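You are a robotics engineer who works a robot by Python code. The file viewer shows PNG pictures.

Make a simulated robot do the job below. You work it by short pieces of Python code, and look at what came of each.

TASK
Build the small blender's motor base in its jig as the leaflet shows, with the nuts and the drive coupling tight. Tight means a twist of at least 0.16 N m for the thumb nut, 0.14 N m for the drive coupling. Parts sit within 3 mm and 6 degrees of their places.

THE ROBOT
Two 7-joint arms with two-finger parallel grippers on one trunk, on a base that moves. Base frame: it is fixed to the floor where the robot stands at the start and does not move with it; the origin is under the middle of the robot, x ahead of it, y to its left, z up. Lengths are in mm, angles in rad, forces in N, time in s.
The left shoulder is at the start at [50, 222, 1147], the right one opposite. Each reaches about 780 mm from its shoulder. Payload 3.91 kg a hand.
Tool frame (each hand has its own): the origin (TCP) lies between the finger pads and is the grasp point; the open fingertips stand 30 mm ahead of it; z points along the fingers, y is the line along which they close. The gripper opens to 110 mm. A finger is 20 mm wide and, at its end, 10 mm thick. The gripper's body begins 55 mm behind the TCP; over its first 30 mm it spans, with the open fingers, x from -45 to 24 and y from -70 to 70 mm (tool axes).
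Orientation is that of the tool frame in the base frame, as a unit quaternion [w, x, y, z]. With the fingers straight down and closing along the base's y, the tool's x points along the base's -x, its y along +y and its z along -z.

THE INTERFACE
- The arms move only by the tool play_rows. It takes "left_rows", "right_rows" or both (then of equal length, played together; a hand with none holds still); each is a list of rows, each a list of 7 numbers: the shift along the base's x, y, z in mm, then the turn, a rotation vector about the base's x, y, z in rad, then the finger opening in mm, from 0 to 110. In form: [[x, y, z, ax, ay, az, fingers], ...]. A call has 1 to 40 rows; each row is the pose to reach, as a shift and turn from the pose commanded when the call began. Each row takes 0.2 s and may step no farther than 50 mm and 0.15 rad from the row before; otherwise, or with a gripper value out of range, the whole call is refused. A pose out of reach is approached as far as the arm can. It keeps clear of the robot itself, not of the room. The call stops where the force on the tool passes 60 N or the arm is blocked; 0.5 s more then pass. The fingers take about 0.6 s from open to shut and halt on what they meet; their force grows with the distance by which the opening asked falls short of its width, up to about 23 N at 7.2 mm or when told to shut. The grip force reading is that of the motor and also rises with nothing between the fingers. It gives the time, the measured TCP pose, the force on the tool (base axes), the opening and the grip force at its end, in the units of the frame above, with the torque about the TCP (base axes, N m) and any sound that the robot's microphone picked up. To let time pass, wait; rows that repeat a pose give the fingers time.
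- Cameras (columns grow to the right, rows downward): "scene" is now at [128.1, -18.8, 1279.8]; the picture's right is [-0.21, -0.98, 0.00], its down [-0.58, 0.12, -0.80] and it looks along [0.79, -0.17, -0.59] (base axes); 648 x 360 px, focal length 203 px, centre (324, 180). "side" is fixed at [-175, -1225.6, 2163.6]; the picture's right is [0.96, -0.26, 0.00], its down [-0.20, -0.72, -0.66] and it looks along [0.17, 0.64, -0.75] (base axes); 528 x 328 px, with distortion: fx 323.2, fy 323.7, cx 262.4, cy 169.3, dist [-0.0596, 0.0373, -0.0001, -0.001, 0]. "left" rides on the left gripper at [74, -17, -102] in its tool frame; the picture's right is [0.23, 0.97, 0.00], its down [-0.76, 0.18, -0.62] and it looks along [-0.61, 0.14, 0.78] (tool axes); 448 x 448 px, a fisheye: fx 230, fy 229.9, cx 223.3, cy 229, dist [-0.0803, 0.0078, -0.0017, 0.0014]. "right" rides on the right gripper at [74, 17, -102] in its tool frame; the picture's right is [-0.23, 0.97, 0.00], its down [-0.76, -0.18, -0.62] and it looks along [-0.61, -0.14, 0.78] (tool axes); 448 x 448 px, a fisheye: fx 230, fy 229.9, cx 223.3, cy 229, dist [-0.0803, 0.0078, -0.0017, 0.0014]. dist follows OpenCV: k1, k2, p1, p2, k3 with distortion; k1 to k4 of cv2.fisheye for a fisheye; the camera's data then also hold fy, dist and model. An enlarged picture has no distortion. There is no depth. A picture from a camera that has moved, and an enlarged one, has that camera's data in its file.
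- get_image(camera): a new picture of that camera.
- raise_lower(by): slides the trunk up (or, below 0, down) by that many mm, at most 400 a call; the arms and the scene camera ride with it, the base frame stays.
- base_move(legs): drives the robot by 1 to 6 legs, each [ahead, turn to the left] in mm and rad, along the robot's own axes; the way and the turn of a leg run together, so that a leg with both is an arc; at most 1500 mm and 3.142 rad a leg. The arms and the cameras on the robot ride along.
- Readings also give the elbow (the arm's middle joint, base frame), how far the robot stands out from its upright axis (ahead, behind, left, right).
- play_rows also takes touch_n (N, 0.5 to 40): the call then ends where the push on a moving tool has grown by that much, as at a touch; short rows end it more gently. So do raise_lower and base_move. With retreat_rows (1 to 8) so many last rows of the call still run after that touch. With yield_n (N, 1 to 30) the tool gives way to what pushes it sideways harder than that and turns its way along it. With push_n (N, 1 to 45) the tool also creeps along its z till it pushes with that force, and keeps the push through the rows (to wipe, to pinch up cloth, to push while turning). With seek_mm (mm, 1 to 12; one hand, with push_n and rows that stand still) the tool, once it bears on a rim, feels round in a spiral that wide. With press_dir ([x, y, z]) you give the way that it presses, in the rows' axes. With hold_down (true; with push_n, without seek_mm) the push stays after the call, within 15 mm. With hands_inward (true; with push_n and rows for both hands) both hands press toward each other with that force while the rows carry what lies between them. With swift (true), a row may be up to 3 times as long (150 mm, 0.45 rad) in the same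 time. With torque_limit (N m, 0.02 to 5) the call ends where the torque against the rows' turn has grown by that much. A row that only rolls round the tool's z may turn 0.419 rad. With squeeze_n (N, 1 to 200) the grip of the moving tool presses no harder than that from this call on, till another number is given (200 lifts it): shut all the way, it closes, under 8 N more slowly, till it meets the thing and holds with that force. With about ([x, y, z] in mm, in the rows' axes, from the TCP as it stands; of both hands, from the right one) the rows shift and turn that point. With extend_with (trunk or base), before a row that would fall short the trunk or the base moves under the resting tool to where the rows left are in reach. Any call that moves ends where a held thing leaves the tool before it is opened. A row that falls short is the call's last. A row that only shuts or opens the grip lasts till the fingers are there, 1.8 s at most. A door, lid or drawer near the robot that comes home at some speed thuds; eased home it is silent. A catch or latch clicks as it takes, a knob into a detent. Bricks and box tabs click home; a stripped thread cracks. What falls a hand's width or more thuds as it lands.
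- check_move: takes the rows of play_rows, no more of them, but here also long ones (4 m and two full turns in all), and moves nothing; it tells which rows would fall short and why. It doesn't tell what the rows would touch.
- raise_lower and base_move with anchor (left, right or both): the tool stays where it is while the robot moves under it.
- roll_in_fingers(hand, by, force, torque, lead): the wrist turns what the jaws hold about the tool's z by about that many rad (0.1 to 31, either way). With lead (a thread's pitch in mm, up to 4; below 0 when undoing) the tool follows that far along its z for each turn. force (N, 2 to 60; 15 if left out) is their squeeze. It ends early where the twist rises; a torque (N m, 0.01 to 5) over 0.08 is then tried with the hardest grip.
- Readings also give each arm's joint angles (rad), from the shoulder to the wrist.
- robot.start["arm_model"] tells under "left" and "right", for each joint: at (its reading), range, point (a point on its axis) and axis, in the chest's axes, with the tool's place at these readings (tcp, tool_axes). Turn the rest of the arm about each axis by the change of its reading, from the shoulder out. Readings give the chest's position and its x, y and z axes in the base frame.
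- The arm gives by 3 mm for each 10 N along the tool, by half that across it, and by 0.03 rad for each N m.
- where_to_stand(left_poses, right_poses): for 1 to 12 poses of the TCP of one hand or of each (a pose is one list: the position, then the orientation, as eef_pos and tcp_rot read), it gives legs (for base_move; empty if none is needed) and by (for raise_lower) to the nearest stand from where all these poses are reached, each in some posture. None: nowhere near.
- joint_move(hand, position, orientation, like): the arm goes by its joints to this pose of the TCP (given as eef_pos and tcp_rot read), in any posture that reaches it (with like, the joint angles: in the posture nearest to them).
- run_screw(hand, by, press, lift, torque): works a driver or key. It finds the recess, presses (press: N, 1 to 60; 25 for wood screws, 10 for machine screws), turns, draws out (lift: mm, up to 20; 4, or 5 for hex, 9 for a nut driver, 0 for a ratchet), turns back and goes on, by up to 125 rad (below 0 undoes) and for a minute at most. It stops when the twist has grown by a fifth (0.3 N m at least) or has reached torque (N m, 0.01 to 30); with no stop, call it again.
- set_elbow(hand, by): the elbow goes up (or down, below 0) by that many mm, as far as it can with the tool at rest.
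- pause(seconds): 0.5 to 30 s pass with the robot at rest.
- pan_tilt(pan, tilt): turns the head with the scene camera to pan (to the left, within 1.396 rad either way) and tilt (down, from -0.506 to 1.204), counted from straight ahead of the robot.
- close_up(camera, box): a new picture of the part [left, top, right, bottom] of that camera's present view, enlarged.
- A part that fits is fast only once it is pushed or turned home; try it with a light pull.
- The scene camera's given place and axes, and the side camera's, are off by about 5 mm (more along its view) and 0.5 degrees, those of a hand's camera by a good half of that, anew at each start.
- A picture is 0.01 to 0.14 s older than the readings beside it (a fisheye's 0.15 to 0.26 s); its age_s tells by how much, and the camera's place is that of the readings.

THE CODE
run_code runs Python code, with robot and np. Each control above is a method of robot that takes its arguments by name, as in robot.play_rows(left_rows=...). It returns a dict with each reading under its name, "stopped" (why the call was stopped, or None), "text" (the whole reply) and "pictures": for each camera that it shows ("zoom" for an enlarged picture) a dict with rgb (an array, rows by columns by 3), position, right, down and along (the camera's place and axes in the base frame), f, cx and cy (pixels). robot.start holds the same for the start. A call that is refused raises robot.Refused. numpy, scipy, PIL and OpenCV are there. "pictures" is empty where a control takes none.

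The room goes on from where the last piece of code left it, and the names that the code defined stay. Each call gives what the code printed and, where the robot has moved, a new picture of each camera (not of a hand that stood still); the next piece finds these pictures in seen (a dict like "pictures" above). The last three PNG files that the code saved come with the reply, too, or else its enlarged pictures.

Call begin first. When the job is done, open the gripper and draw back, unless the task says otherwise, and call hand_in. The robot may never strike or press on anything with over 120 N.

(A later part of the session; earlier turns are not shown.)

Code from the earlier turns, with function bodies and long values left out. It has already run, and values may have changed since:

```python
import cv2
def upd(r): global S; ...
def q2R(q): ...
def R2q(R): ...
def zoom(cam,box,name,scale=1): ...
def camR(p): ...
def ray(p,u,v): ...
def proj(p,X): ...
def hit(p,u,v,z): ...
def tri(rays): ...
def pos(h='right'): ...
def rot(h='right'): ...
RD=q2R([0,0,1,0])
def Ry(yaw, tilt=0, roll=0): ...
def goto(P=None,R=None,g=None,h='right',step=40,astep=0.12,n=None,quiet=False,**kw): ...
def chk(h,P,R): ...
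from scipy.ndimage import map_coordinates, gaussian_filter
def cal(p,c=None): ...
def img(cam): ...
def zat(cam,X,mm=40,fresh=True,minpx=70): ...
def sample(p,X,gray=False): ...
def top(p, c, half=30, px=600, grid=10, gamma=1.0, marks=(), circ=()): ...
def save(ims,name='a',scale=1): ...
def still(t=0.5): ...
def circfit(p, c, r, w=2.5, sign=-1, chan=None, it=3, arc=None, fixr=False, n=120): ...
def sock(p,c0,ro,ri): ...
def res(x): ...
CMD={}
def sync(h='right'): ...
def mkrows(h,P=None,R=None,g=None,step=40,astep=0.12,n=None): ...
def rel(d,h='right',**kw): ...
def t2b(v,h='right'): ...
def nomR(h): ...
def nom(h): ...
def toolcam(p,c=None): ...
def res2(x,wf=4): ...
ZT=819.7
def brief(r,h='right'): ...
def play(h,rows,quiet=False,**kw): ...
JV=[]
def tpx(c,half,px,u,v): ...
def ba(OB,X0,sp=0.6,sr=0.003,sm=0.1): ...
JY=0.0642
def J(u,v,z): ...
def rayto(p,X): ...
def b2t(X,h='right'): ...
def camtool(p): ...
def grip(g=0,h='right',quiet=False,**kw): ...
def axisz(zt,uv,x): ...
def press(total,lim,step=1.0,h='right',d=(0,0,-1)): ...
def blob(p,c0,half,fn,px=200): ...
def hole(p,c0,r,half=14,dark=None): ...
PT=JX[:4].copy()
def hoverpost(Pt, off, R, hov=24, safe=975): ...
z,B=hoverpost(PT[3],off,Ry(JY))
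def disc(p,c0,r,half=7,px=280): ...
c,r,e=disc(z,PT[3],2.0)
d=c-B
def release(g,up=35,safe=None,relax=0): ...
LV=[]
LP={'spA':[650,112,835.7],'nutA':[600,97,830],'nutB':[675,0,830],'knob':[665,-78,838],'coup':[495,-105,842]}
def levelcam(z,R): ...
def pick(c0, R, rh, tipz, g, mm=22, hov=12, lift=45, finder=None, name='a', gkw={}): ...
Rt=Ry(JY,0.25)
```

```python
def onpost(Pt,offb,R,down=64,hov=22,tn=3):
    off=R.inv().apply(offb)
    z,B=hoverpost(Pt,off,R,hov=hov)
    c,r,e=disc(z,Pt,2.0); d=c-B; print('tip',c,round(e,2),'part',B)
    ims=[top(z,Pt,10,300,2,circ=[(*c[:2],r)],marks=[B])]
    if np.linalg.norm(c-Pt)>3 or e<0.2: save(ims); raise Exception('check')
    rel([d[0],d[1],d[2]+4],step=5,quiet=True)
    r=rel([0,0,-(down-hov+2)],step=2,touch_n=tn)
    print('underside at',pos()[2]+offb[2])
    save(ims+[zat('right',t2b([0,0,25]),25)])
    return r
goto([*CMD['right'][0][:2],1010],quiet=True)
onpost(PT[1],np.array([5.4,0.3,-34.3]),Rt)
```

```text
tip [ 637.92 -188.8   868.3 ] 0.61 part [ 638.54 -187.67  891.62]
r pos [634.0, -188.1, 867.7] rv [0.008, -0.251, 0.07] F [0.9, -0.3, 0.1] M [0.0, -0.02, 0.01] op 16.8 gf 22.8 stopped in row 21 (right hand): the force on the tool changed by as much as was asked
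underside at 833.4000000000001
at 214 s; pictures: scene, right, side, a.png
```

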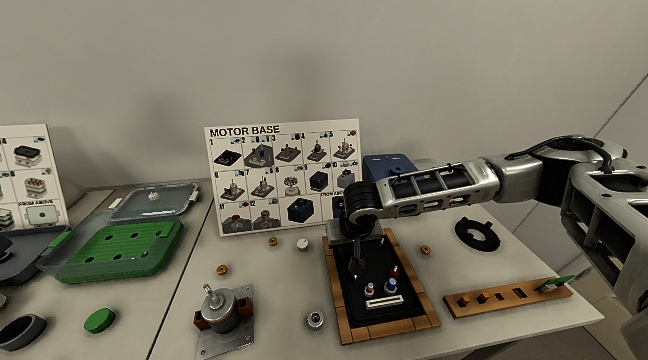

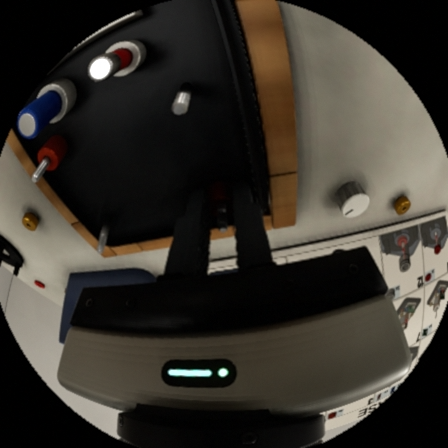

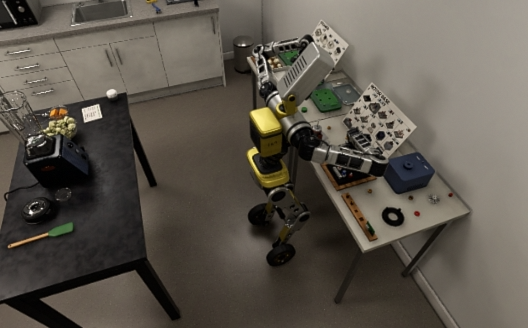

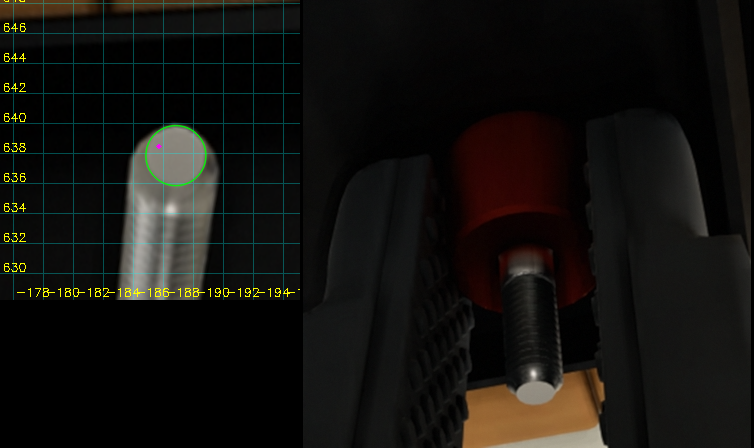

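```python
release(24,45,1000)
goto([600,-400,1090],Ry(0.12),quiet=True)
def drive(legs,**kw):
    r=upd(robot.base_move(legs=legs,**kw)); sync();sync('left'); print(r['robot x, y, heading'],r['chest position'],r['stands out'],r['stopped']); brief(r); return r
drive([[-150,0],[0,-1.02],[185,0],[0,1.02]])
drive([[90,0]])
```

```text
[177.6, -260.1, 0.112] [174.6, -260.2, 1157.7] [399.0, 293.0, 570.0, 571.0] None
r pos [561.8, -564.9, 1088.3] rv [0.0, 0.006, 0.11] F [0.5, 0.6, -0.3] M [0.04, 0.03, 0.03] op 23.3 gf 0.1
[263.8, -247.9, 0.114] [262.5, -248.6, 1156.4] [400.0, 293.0, 570.0, 571.0] None
r pos [649.6, -555.0, 1089.6] rv [0.004, 0.004, 0.11] F [1.1, -0.6, 0.2] M [0.0, -0.02, 0.02] op 23.3 gf 0.0
at 228 s; pictures: scene, right, left, side
```

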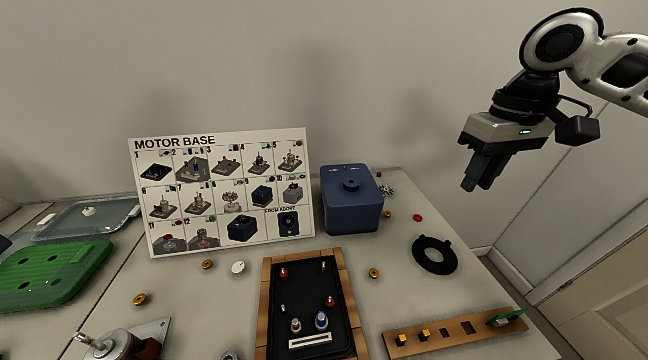

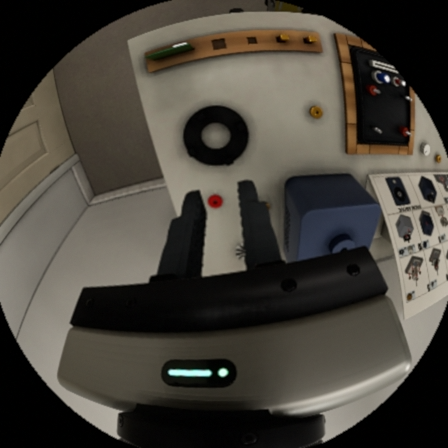

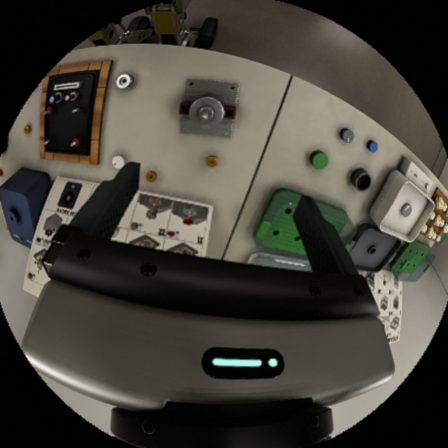

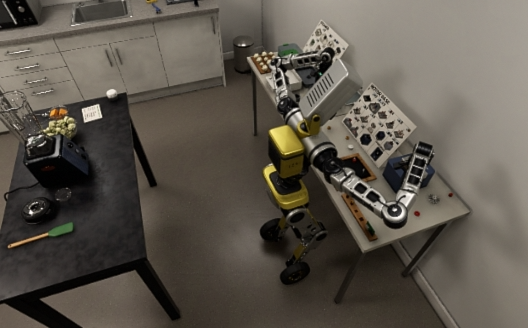

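```python
goto([560,-660,1000],Ry(1.0),quiet=True); still()
z=zat('right',[330,-400,780],130); z2=zat('side',[330,-350,780],250)
save([z,z2],scale=1.3)
```

```text
at 231 s; pictures: scene, right, side, a.png
```

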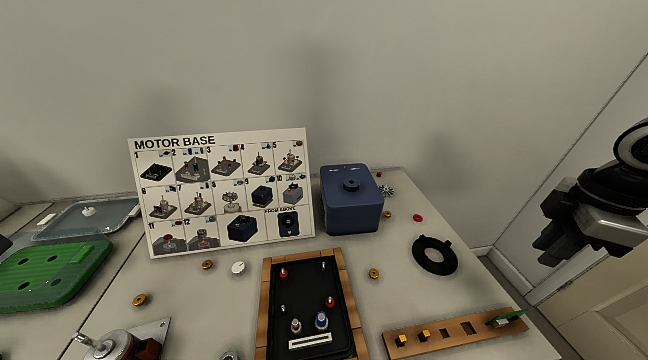

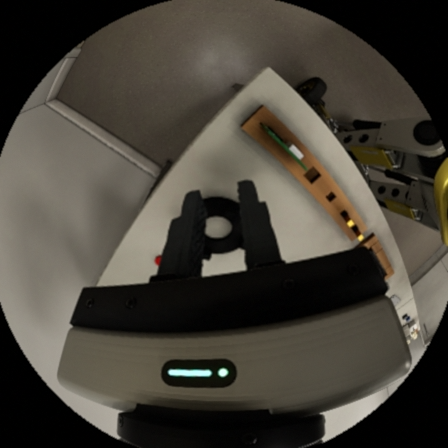

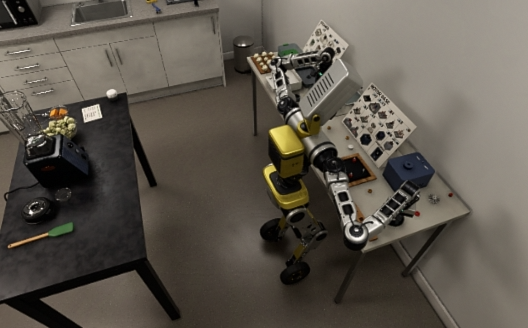

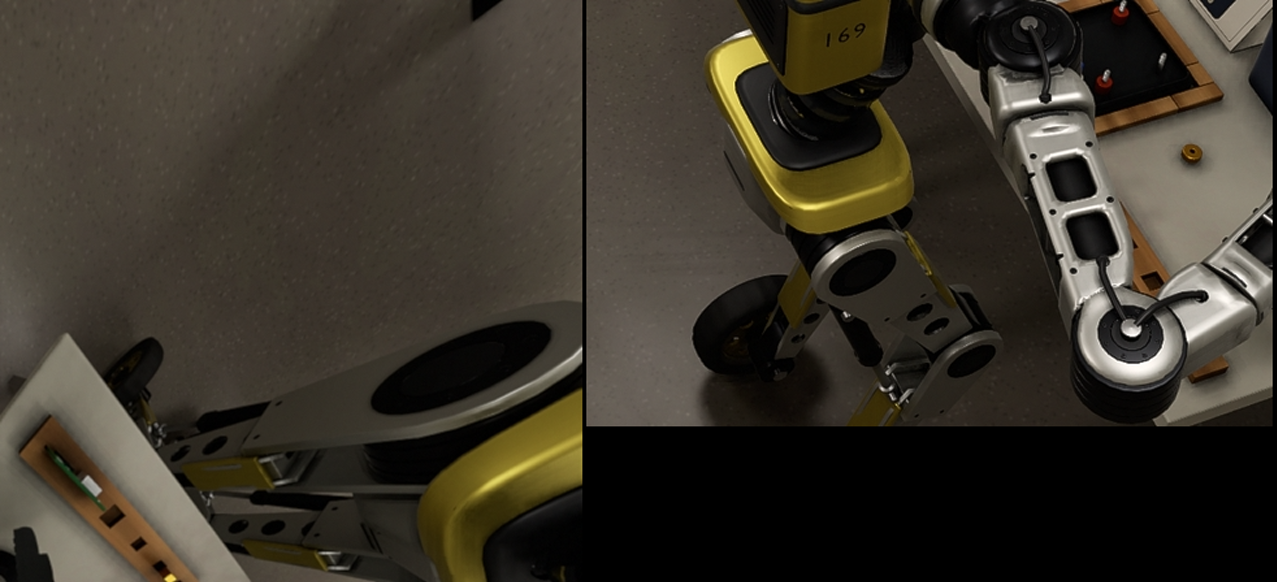

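```python
goto([640,-560,1020],Ry(JY),quiet=True)
drive([[55,0]])
for n,P in [('spC',[1029,-536,826]),('spD',[992,-347,826]),('fan',[932,-530,826]),('post0',[562,-192,838])]:
    for t in(0,0.2,0.35,0.5):
        R=Ry(JY,t); print(n,t,end=' '); chk('right',np.array(P)-R.apply([0,0,30]),R)
```

```text
[306.5, -249.0, 0.11] [306.5, -244.5, 1157.3] [389.0, 293.0, 570.0, 577.0] stopped in leg 1: the robot was blocked (the scanner: something stands in the base's way); the commanded pose is now the measured one
r pos [686.4, -553.6, 1019.3] rv [-0.006, 0.0, 0.07] F [0.3, 0.0, 0.5] M [0.0, 0.03, 0.01] op 23.3 gf 0.1 stops so far: 1 stopped in leg 1: the robot was blocked (the scanner: something stands in the base's way); the commanded pose is now the measured one
spC 0 right hand would fall short: row 7, 8 (row 7: the arm is stretched; short by 30.0 mm and 0.0 rad; no clear posture reaches the last pose from here; it does with the base 200.0 mm ahead and 0.0 to the left; with extend_with the robot looks for a place from which the rows are in reach)
spC 0.2 right hand would fall short: row 8 (row 8: the arm is stretched; short by 38.0 mm and 0.017 rad; no clear posture reaches the last pose from here; it does with the base 100.0 mm ahead and 0.0 to the left; it does with the tool turned by [0.035, -0.524, 0.0] rad about the base axes; with extend_with the robot looks for a place from which the rows are in reach)
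spC 0.35 right hand would fall short: row 8 (row 8: the arm is stretched; short by 4.0 mm and 0.0 rad; the last pose is in reach with the trunk moved by -50.0 mm; with extend_with the robot looks for a place from which the rows are in reach)
spC 0.5 every row is in reach
spD 0 right hand would fall short: row 8 (row 8: the arm is stretched; short by 47.0 mm and 0.0 rad; no clear posture reaches the last pose from here; it does with the base 100.0 mm ahead and 0.0 to the left; it does with the tool turned by [0.035, -0.524, 0.0] rad about the base axes; with extend_with the robot looks for a place from which the rows are in reach)
spD 0.2 every row is in reach
spD 0.35 every row is in reach
spD 0.5 every row is in reach
fan 0 every row is in reach
fan 0.2 every row is in reach
fan 0.35 every row is in reach
fan 0.5 every row is in reach
post0 0 every row is in reach
post0 0.2 every row is in reach
post0 0.35 every row is in reach
post0 0.5 right hand would fall short: row 4, 5, 6, 7 (row 4: joint 4 at its end (1 is at the shoulder); short by 43.0 mm and 0.052 rad; another posture of the arm reaches the last pose; with extend_with the robot looks for a place from which the rows are in reach)
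at 236 s; pictures: scene, right, left, side
```

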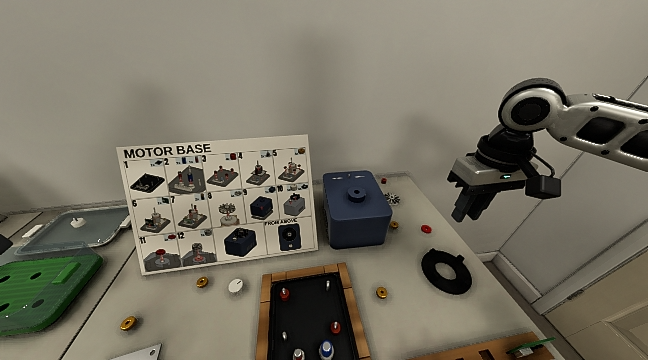

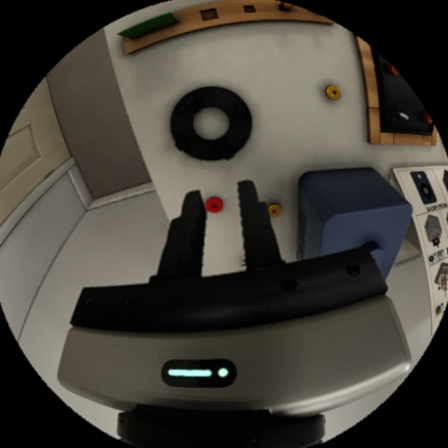

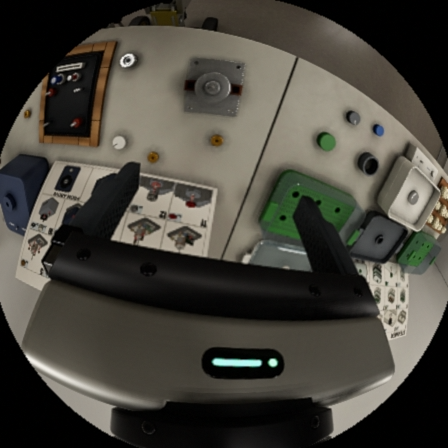

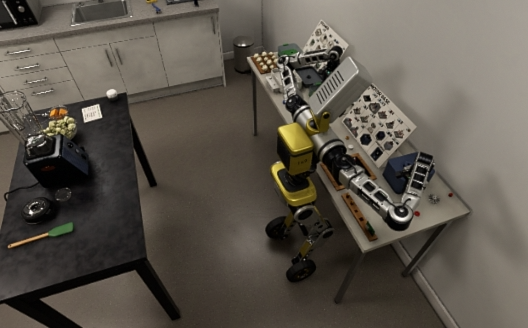

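```python
Rc=Ry(0.2,0.5)
chk('right',np.array([1029,-536,826])-Rc.apply([0,0,30]),Rc)
goto([900,-570,1000],Rc,g=32)
goto(np.array([1020,-538,890])-Rc.apply([0,0,30]),step=20,touch_n=5); still()
z=zat('right',[1029,-536,835],25); print(hole(z,[1029,-536,835.7],3.6))
z2=zat('side',[960,-500,900],150)
save([z,z2],scale=1.3)
```

```text
every row is in reach
r pos [899.1, -571.9, 1001.1] rv [0.049, -0.492, 0.198] F [0.9, 0.7, -0.4] M [0.02, 0.01, -0.03] op 31.6 gf 0.0 stops so far: 1
r pos [1005.0, -541.0, 916.0] rv [0.051, -0.492, 0.198] F [0.0, 1.2, 0.0] M [-0.02, 0.05, -0.01] op 31.6 gf 0.2 stops so far: 1
(array([1028.66, -534.86,  835.7 ]), np.float64(3.5821361546654966), 0.00033881382821740404)
at 244 s; pictures: scene, right, side, a.png
```

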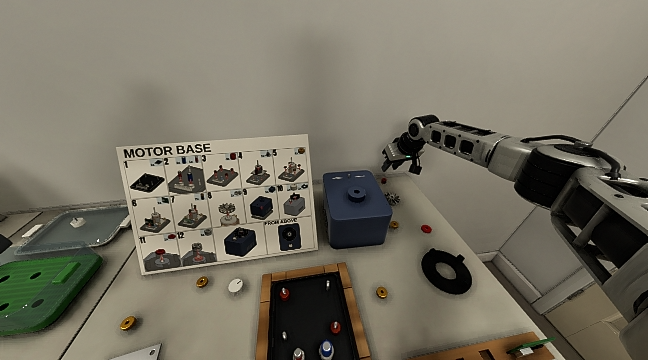

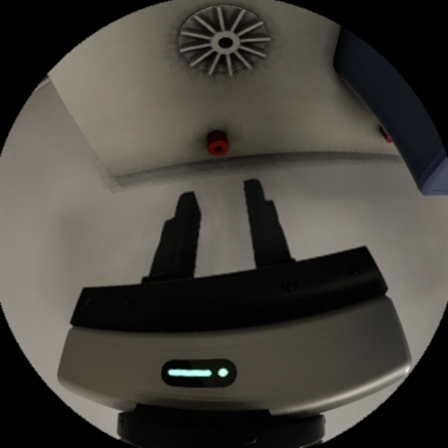

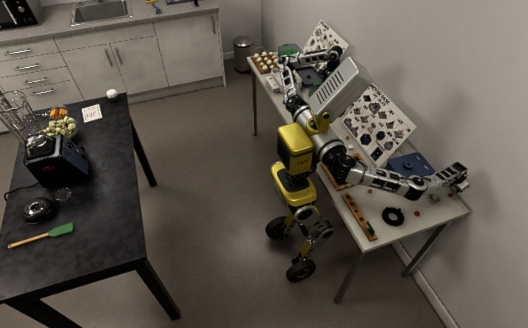

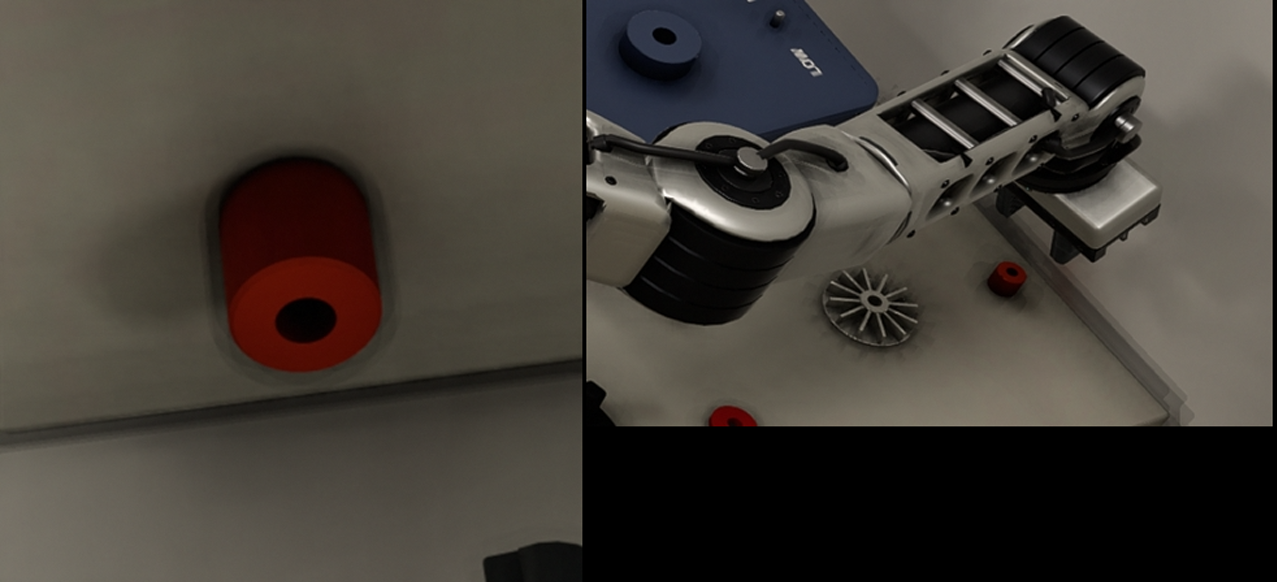

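```python
goto(np.array([1028.7,-535,852])-Rc.apply([0,0,30]),step=8,touch_n=4)
c2,r2=pick([1028.7,-535,835.7],Rc,3.6,ZT+7.5,32,lift=60)
```

```text
r pos [1014.2, -537.9, 878.9] rv [0.049, -0.494, 0.198] F [-0.6, 0.1, -1.1] M [-0.01, -0.02, 0.03] op 31.6 gf 0.1 stops so far: 1
seen [1028.85 -535.17  835.7 ] 3.6 0.0 tool [1015.04 -538.01  875.2 ]
r pos [1014.2, -538.3, 851.0] rv [0.049, -0.494, 0.198] F [0.5, -0.1, 0.3] M [0.01, -0.01, 0.01] op 31.6 gf 0.2 stops so far: 1
r pos [1014.2, -538.2, 850.9] rv [0.049, -0.494, 0.198] F [-0.4, 0.5, -0.3] M [0.03, -0.01, 0.01] op 16.3 gf 23.1 meanF [0.19, -0.14, 0.45] stops so far: 1
r pos [1014.7, -538.3, 912.9] rv [0.049, -0.494, 0.198] F [1.3, 0.2, 0.7] M [0.0, 0.0, 0.05] op 16.3 gf 22.3 meanF [-0.02, 0.05, 0.45] stops so far: 1
expected [ 13.38   2.74 -16.51] found [ 11.98   2.33 -16.51] 3.594 0.0
at 253 s; pictures: scene, right, side, a.png
```

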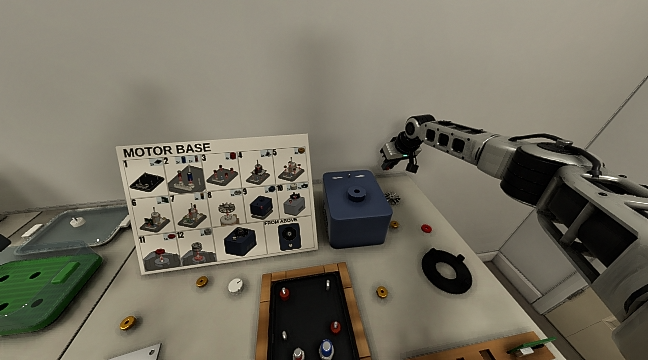

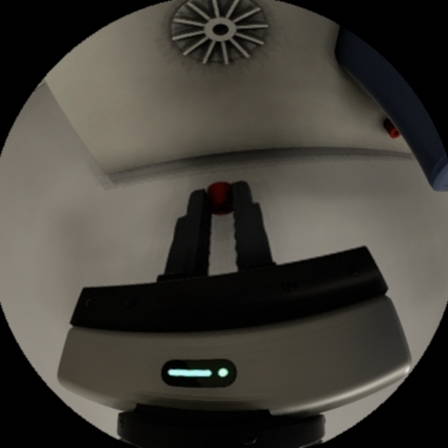

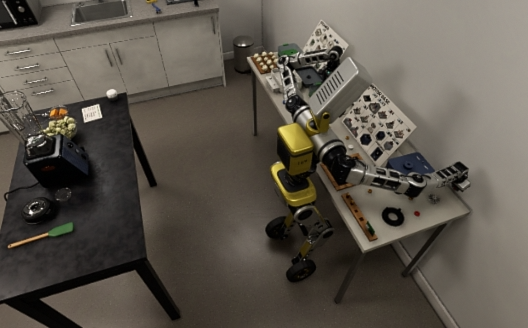

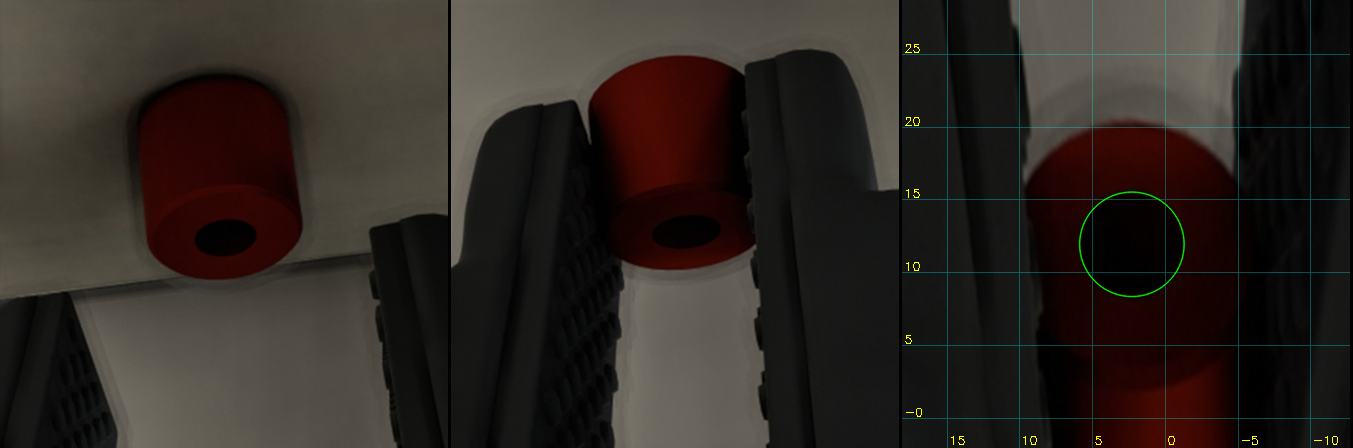

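```python
def setdown(xy,offb,R,g,zs=ZT,safe=None,tn=2.5):
    P=np.array([xy[0],xy[1],zs])-offb
    goto([P[0],P[1],CMD['right'][0][2]],R,quiet=True)
    goto(P+[0,0,8],R,step=20,quiet=True)
    r=rel([0,0,-14],step=1.5,touch_n=tn); print('underside at',pos()[2]+offb[2])
    release(g,30,safe)
goto([900,-570,960],quiet=True); goto([720,-560,950],quiet=True)
setdown([665,-450],np.array([12.5,2.4,-32.5]),Rc,28,safe=900)
goto([665,-450,905],Ry(JY),quiet=True); still()
z=zat('right',[665,-450,835],25); c,r,e=hole(z,[665,-450,835.7],3.6); print(c,r)
c2,r2=pick(c,Ry(JY),3.6,ZT+5,32)
```

```text
r pos [679.9, -494.8, 950.2] rv [0.051, -0.498, 0.194] F [-0.1, 0.9, 0.0] M [0.01, 0.01, 0.0] op 16.3 gf 22.9 right hand out of reach, approached as far as the arm can: row 3 (row 3: joint 4 at its end (1 is at the shoulder); short by 19.0 mm and 0.0 rad) stops so far: 1
r pos [678.5, -488.3, 934.3] rv [0.053, -0.498, 0.196] F [-0.9, 0.5, -0.4] M [0.0, -0.03, 0.02] op 16.3 gf 22.7 right hand out of reach, approached as far as the arm can: row 2 (row 2: joint 4 at its end (1 is at the shoulder); short by 17.0 mm and 0.0 rad) stops so far: 1
r pos [677.3, -487.1, 920.6] rv [0.053, -0.498, 0.196] F [-0.4, -0.3, 0.0] M [0.0, -0.01, 0.01] op 16.3 gf 23.5 stops so far: 1
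underside at 888.1
r pos [678.6, -488.5, 941.7] rv [0.053, -0.498, 0.196] F [-1.0, 0.3, -0.1] M [0.01, 0.01, 0.06] op 28.4 gf 0.0 right hand out of reach, approached as far as the arm can: row 3 (row 3: joint 4 at its end (1 is at the shoulder); short by 9.0 mm and 0.0 rad) stops so far: 1
[ 671.75 -456.44  835.7 ] 3.6141617037499523
seen [ 669.52 -466.38  835.7 ] 3.63 0.16 tool [ 672.57 -456.58  878.64]
Traceback (most recent call last):
  File "code51", line 12, in <module>
    c2,r2=pick(c,Ry(JY),3.6,ZT+5,32)
          ~~~~^^^^^^^^^^^^^^^^^^^^^^
  File "code44", line 15, in pick
    if np.hypot(d[0],d[1])>9 or abs(r-rh)>0.6: save([z,top(z,c0,mm,448,5,circ=[(*c[:2],r)])],name); raise Exception('check')
                                                                                                    ^^^^^^^^^^^^^^^^^^^^^^^^
Exception: check
at 265 s; pictures: scene, right, side, a.png
```

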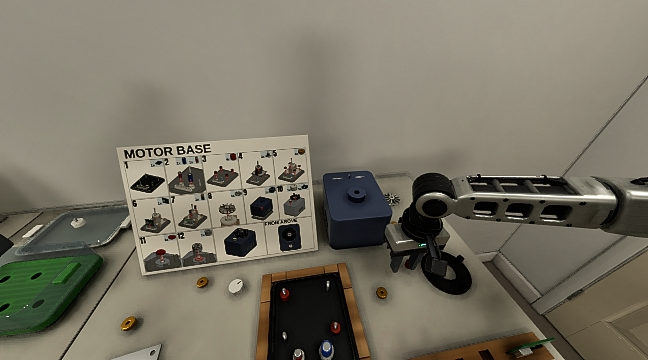

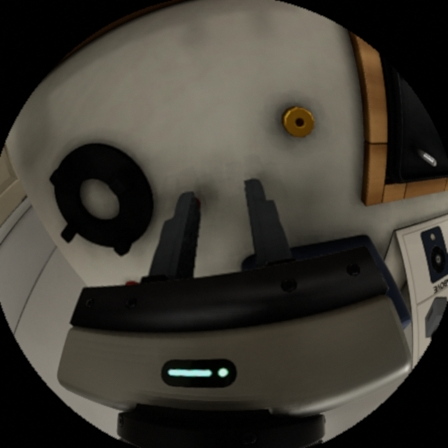

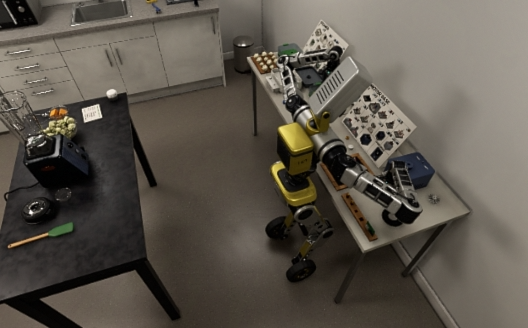

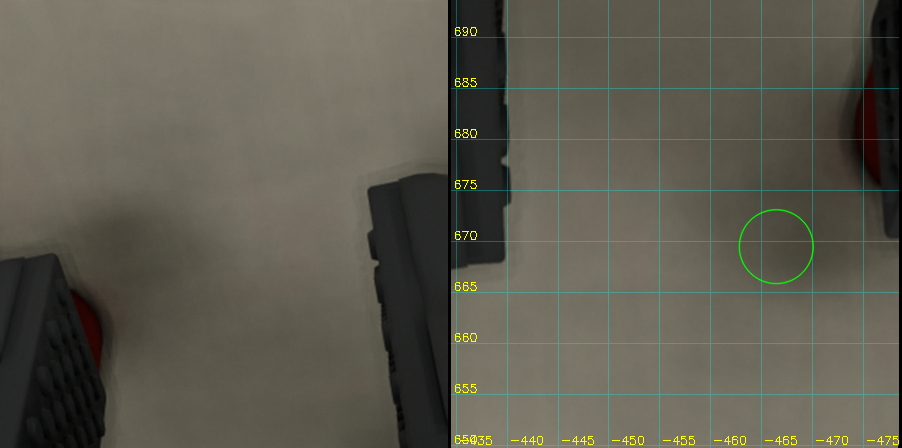

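```python
def brief(r,h='right'):
    s=f"{h[0]} pos {r[h+'_eef_pos']} rv {np.round((q2R(r[h+'_tcp_rot'])*RD.inv()).as_rotvec(),3).tolist()} F {r[h+'_contact_force']} M {r[h+'_moment']} op {r[h+'_opening']} gf {r[h+'_finger_force']}"
    if h+'_mean force' in r: s+=f" meanF {r[h+'_mean force']}"
    known=('clock','left_','right_','trunk travel','robot x','stands out','chest ','head pan','left joints allow','right joints allow','stops so far')
    ex=[l.replace("; the commanded pose now lies on the row's line, as far along as the tool got",'') for l in r['text'].split('\n') if l and not l.startswith(known)]
    print(s,*ex)
def goto(P=None,R=None,g=None,h='right',step=40,astep=0.12,n=None,quiet=False,**kw):
    rows=mkrows(h,P,R,g,step,astep,n)
    if np.linalg.norm(rows[-1][:3])>20 or np.linalg.norm(rows[-1][3:6])>0.1:
        t=robot.check_move(**{h+'_rows':rows})['text']
        if 'every row is in reach' not in t: raise Exception('not moved: '+t)
    r=play(h,rows,quiet,**kw)
    if 'out of reach' in r['text']: raise Exception('fell short')
    if r['stopped'] and not any(k in kw for k in('touch_n','torque_limit','push_n')): raise Exception('stopped')
    return r
def setdown(xy,offb,R,g,zs=ZT,safe=None,tn=2.5):
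    P=np.array([xy[0],xy[1],zs])-offb
    goto([P[0],P[1],CMD['right'][0][2]],R,quiet=True)
    goto(P+[0,0,8],R,step=20,quiet=True)
    r=rel([0,0,-14],step=1.5,touch_n=tn); u=pos()[2]+offb[2]; print('underside at',u)
    if not r['stopped'] or abs(u-zs)>3: raise Exception('not down')
    release(g,30,safe)
rel([0,0,45],g=60); still()
z=zat('right',[685,-483,828],35)
save([z,top(z,[685,-483,835.7],30,448,5)])
```

```text
r pos [671.8, -455.6, 922.8] rv [0.004, -0.002, 0.068] F [-0.8, -0.3, -0.1] M [-0.02, 0.0, 0.0] op 59.9 gf 0.1
at 267 s; pictures: scene, right, side, a.png
```

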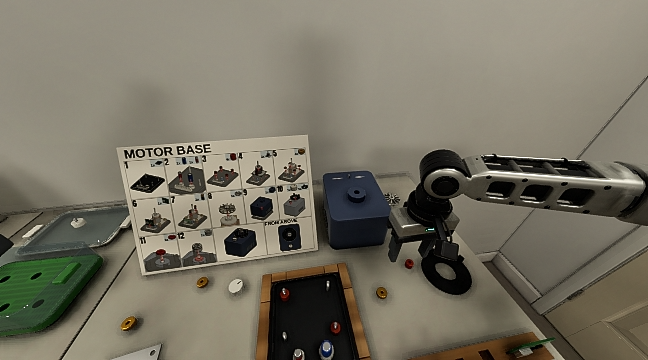

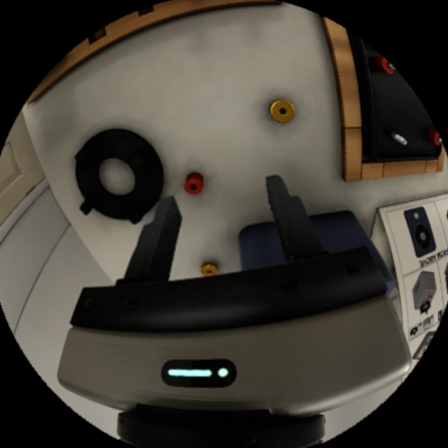

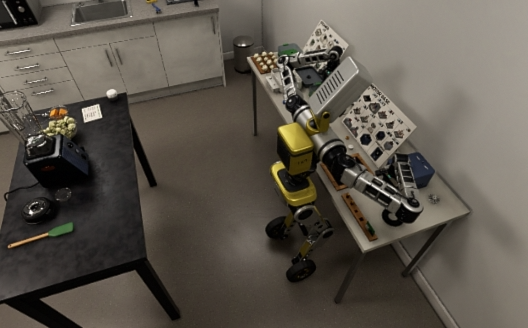

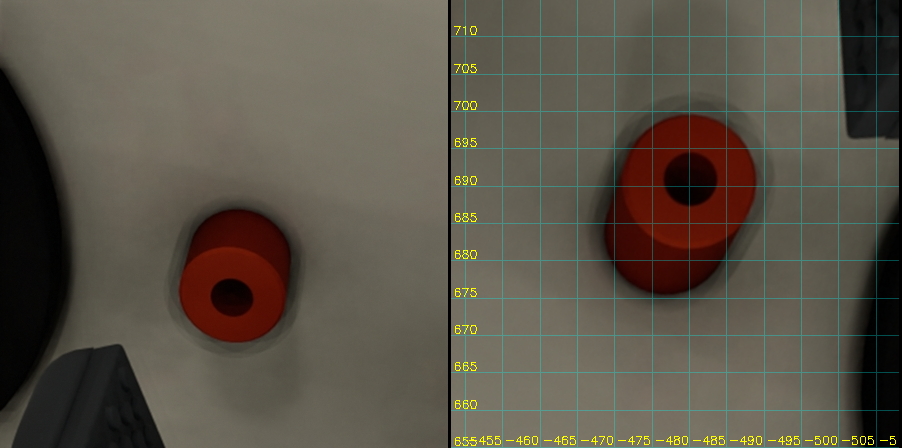

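```python
goto([691,-485,915],Ry(JY),g=28,quiet=True)
c2,r2=pick([691,-485,835.7],Ry(JY),3.6,ZT+5,28)
offb=c2+[0,0,-15.8]
onpost(PT[0],offb,Ry(JY))
```

```text
seen [ 690.48 -485.36  835.7 ] 3.6 0.0 tool [ 691.81 -485.37  878.66]
r pos [689.0, -485.4, 853.7] rv [-0.002, 0.0, 0.06] F [-0.2, 1.0, -0.3] M [-0.02, 0.01, 0.01] op 28.5 gf 0.1
r pos [689.0, -485.2, 854.0] rv [-0.002, 0.0, 0.06] F [-0.2, -0.6, 0.7] M [-0.02, -0.01, -0.01] op 16.8 gf 22.7 meanF [-0.58, 0.28, -0.14]
r pos [690.0, -487.0, 898.0] rv [-0.002, -0.002, 0.06] F [0.9, -0.2, -0.5] M [0.02, 0.0, -0.02] op 16.8 gf 23.3 meanF [-0.17, -0.08, -0.22]
expected [  0.74  -0.08 -18.65] found [  0.31  -0.22 -18.65] 3.631 0.0
tip [ 562.2  -192.38  868.3 ] 0.46 part [ 563.41 -191.76  890.27]
r pos [561.2, -191.5, 900.7] rv [0.002, 0.0, 0.066] F [1.0, 0.4, 0.5] M [0.0, -0.02, -0.01] op 16.8 gf 23.2 stopped in row 5 (right hand): the force on the tool changed by as much as was asked
underside at 866.2500000000001
at 282 s; pictures: scene, right, side, a.png
```

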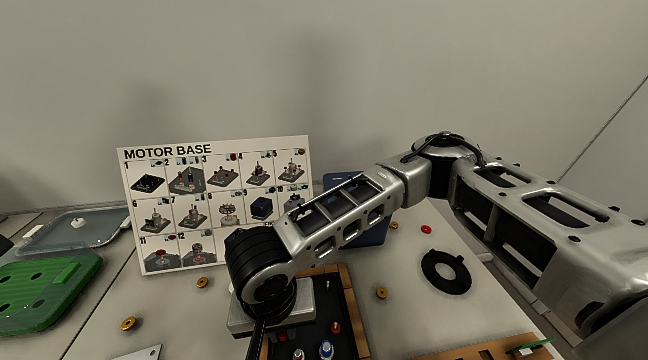

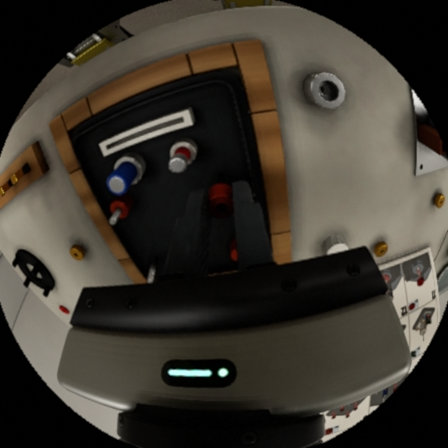

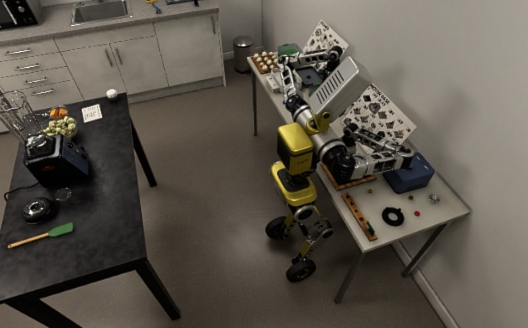

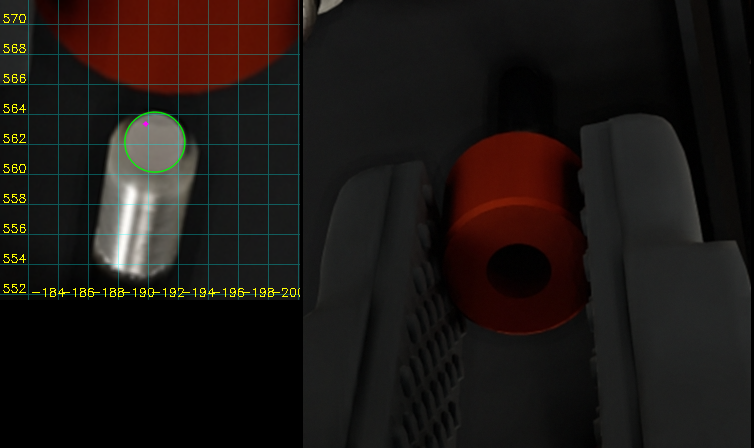

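```python
r=press(4,5)
```

```text
[ 561.3 -191.5  900.6] [ 0.07 -0.6   2.49] 16.8
[ 561.6 -191.6  900.2] [ 0.47 -0.92  5.17] 16.8
at 283 s; pictures: scene, side
```

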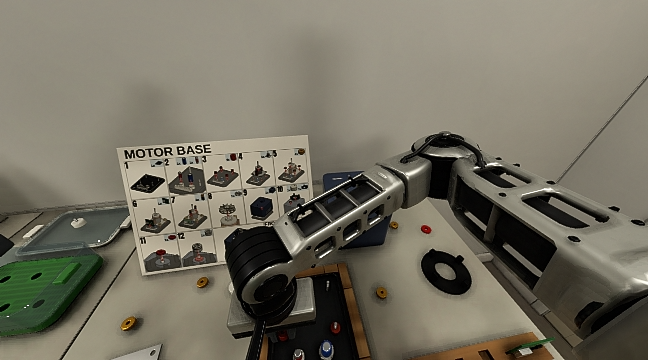

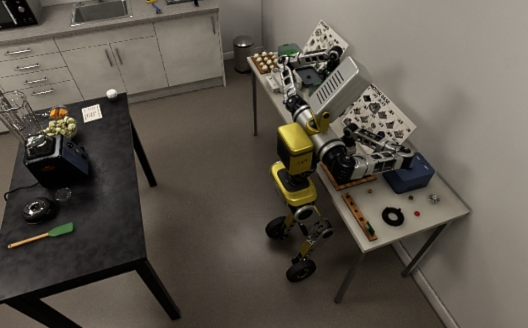

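```python
rel([0,0,1.5],quiet=True)
r=play('right',[[0,0,0,0,0,0,0]]*10,push_n=5,seek_mm=2.5)
save(zat('right',t2b([0,0,25]),25))
```

```text
r pos [561.7, -191.3, 867.4] rv [-0.006, 0.008, 0.068] F [-0.4, -0.2, 0.2] M [-0.01, 0.03, -0.03] op 16.8 gf 22.8 meanF [1.97, -0.49, 2.98] the right tool went since the first touch: [0.7, 1.4, 0.1] stopped in row 10 (right hand): it sank and bears again, or is held from two sides; the commanded pose is now the measured one
at 298 s; pictures: scene, right, side, a.png
```

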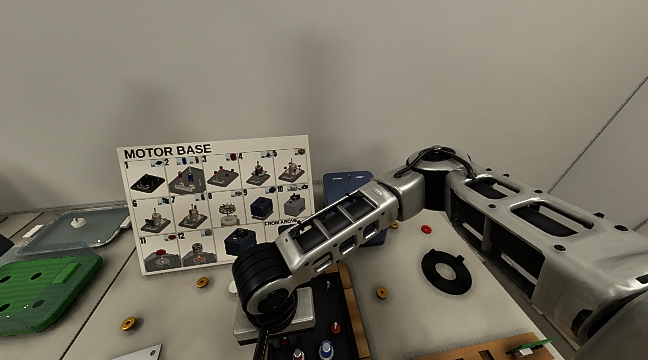

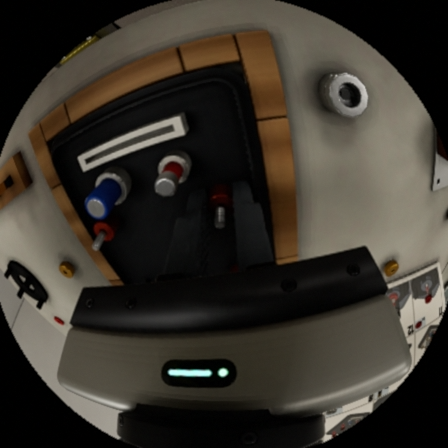

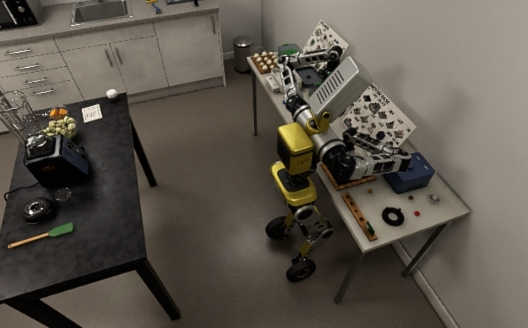

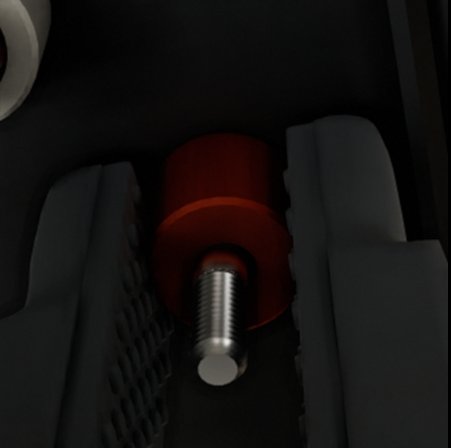

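```python
release(24,45,1000)
goto([700,-400,1030],Ry(0.6),quiet=True)
goto([850,-545,1020],Ry(1.5),g=80,quiet=True)
goto([920,-540,980],Ry(1.63)); still()
fan=np.array([932,-530,833.])
z=zat('right',fan,40); FV=[z]
goto([925,-540,920],Ry(1.63),step=15,touch_n=4); still()
z=zat('right',fan,40); FV.append(z)
save([FV[1],top(FV[0],fan,36,448,5),top(FV[1],fan,36,448,5)])
```

```text
r pos [920.8, -539.9, 979.6] rv [-0.007, -0.0, 1.625] F [-0.6, 0.3, -0.8] M [0.03, 0.0, 0.0] op 80.1 gf 0.0
r pos [926.6, -541.4, 920.5] rv [-0.004, -0.002, 1.625] F [0.9, -0.3, -0.9] M [0.0, 0.0, 0.02] op 80.1 gf 0.1
at 311 s; pictures: scene, right, side, a.png
```

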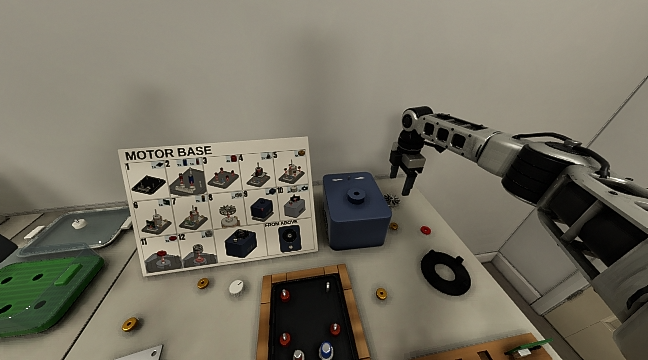

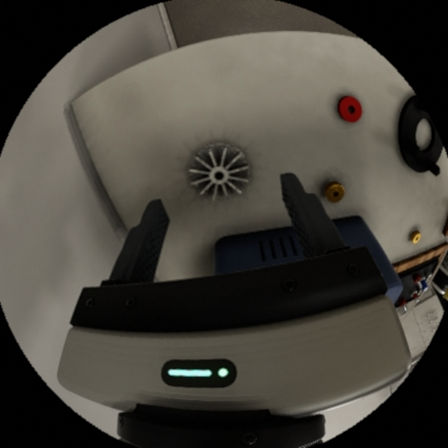

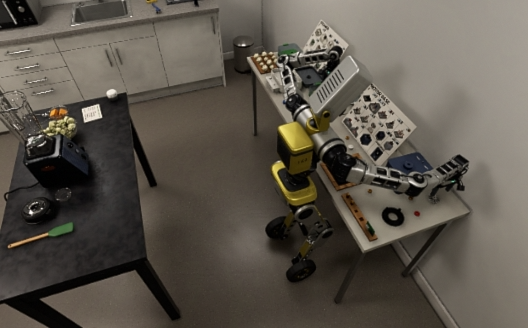

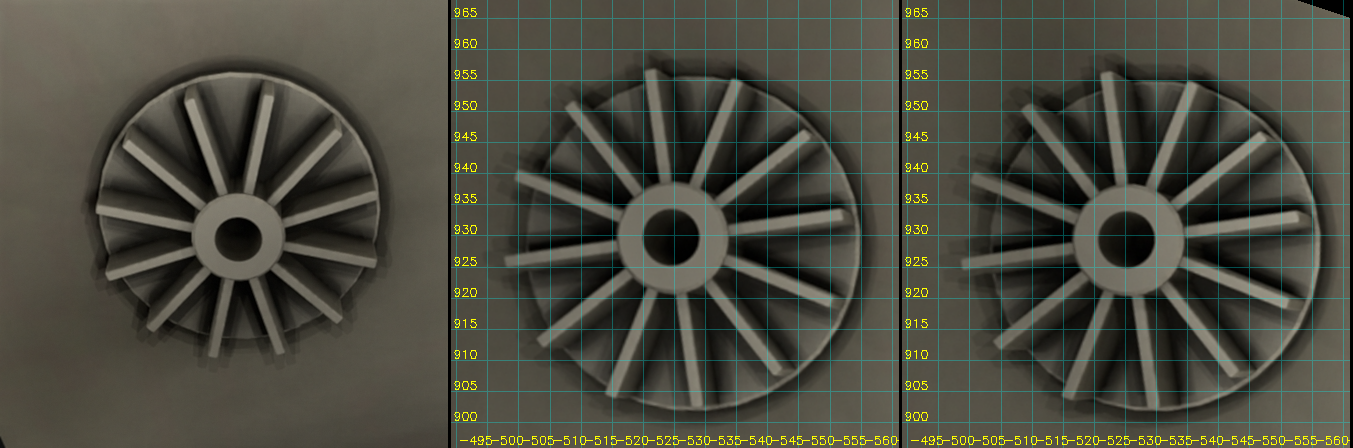

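```python
Rf=Ry(1.44)
c2,r2=pick([929.6,-525,832.5],Rf,4.5,ZT+2.5,70,mm=38,lift=40)
```

```text
seen [ 929.93 -530.08  832.5 ] 4.58 0.0 tool [ 929.49 -524.65  874.92]
r pos [929.2, -529.9, 852.1] rv [0.0, -0.002, 1.442] F [-0.1, -0.3, -0.8] M [0.03, 0.03, -0.05] op 69.8 gf 0.1
r pos [929.2, -529.8, 852.1] rv [0.0, -0.002, 1.442] F [0.0, -0.1, 0.0] M [0.01, -0.05, 0.0] op 53.5 gf 22.8 meanF [-0.14, 0.11, 0.01]
r pos [930.4, -529.6, 891.8] rv [0.0, -0.002, 1.442] F [0.8, -0.1, 0.0] M [0.02, -0.01, -0.01] op 53.5 gf 23.1 meanF [-0.03, 0.41, -0.39]
expected [  0.37  -0.14 -19.65] found [  0.13  -0.11 -19.65] 4.585 0.0
at 317 s; pictures: scene, right, side, a.png
```

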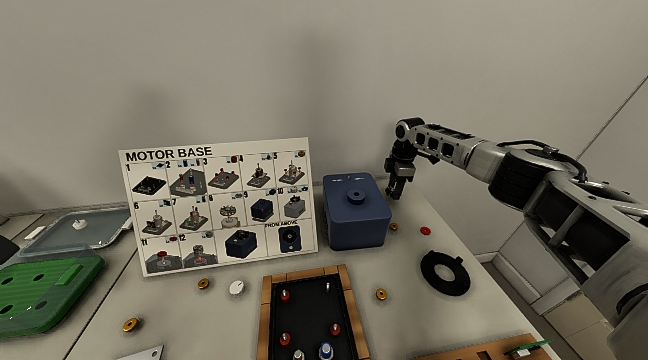

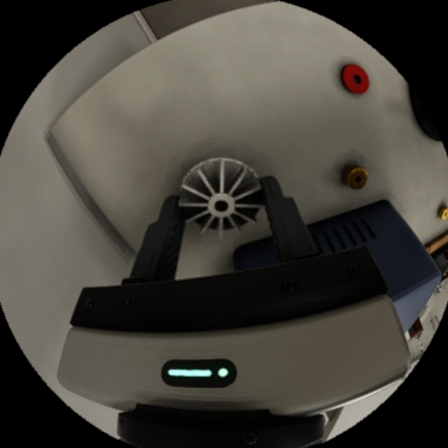

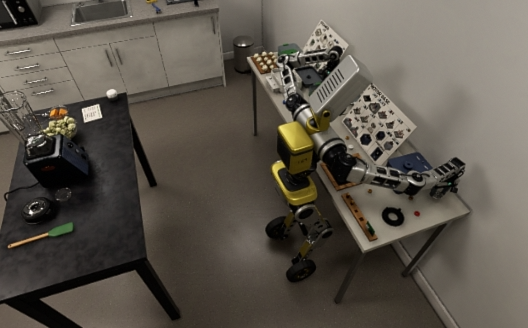

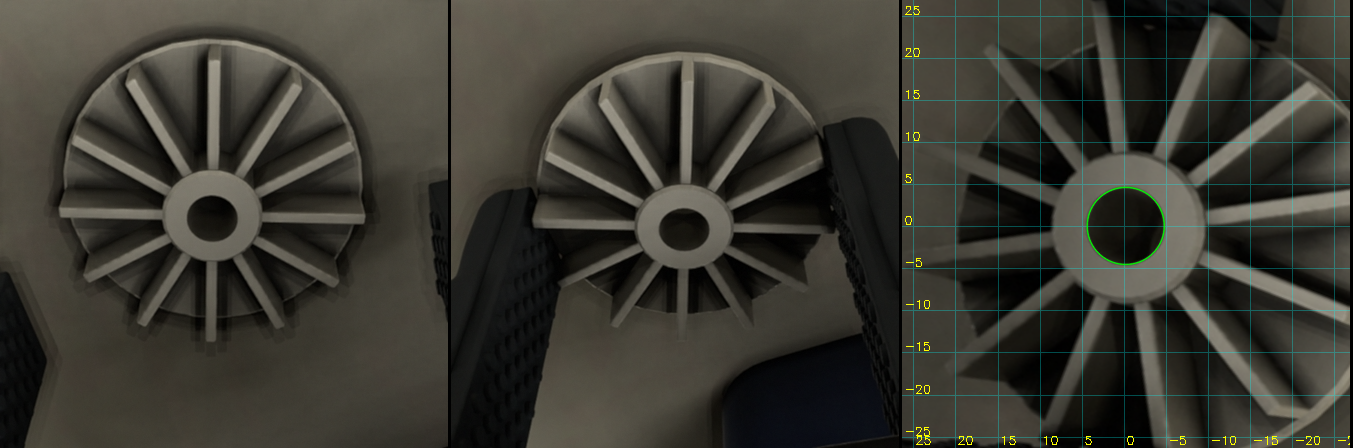

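```python
goto([900,-550,960],quiet=True); goto([760,-560,1000],Ry(0.8),quiet=True); goto([685,-460,980],Ry(JY),quiet=True)
setdown([685,-460],np.array([0,0,-32.4]),Ry(JY),66,safe=1030)
boss=np.array([827,-375,955.])
BV=[]
for P,R in [([900,-360,1050],Ry(0.02)),([827,-375,1030],Ry(0.02))]:
    goto(P,R,g=100,quiet=True); still(); BV.append(zat('right',boss,35))
save([top(z,boss,35,448,5,0.7) for z in BV]+[BV[1]])
```

```text
r pos [684.9, -460.1, 851.9] rv [-0.002, 0.004, 0.07] F [-0.6, -0.6, 0.4] M [0.01, 0.01, 0.02] op 53.5 gf 23.0 stopped in row 8 (right hand): the force on the tool changed by as much as was asked
underside at 819.5
at 333 s; pictures: scene, right, side, a.png
```

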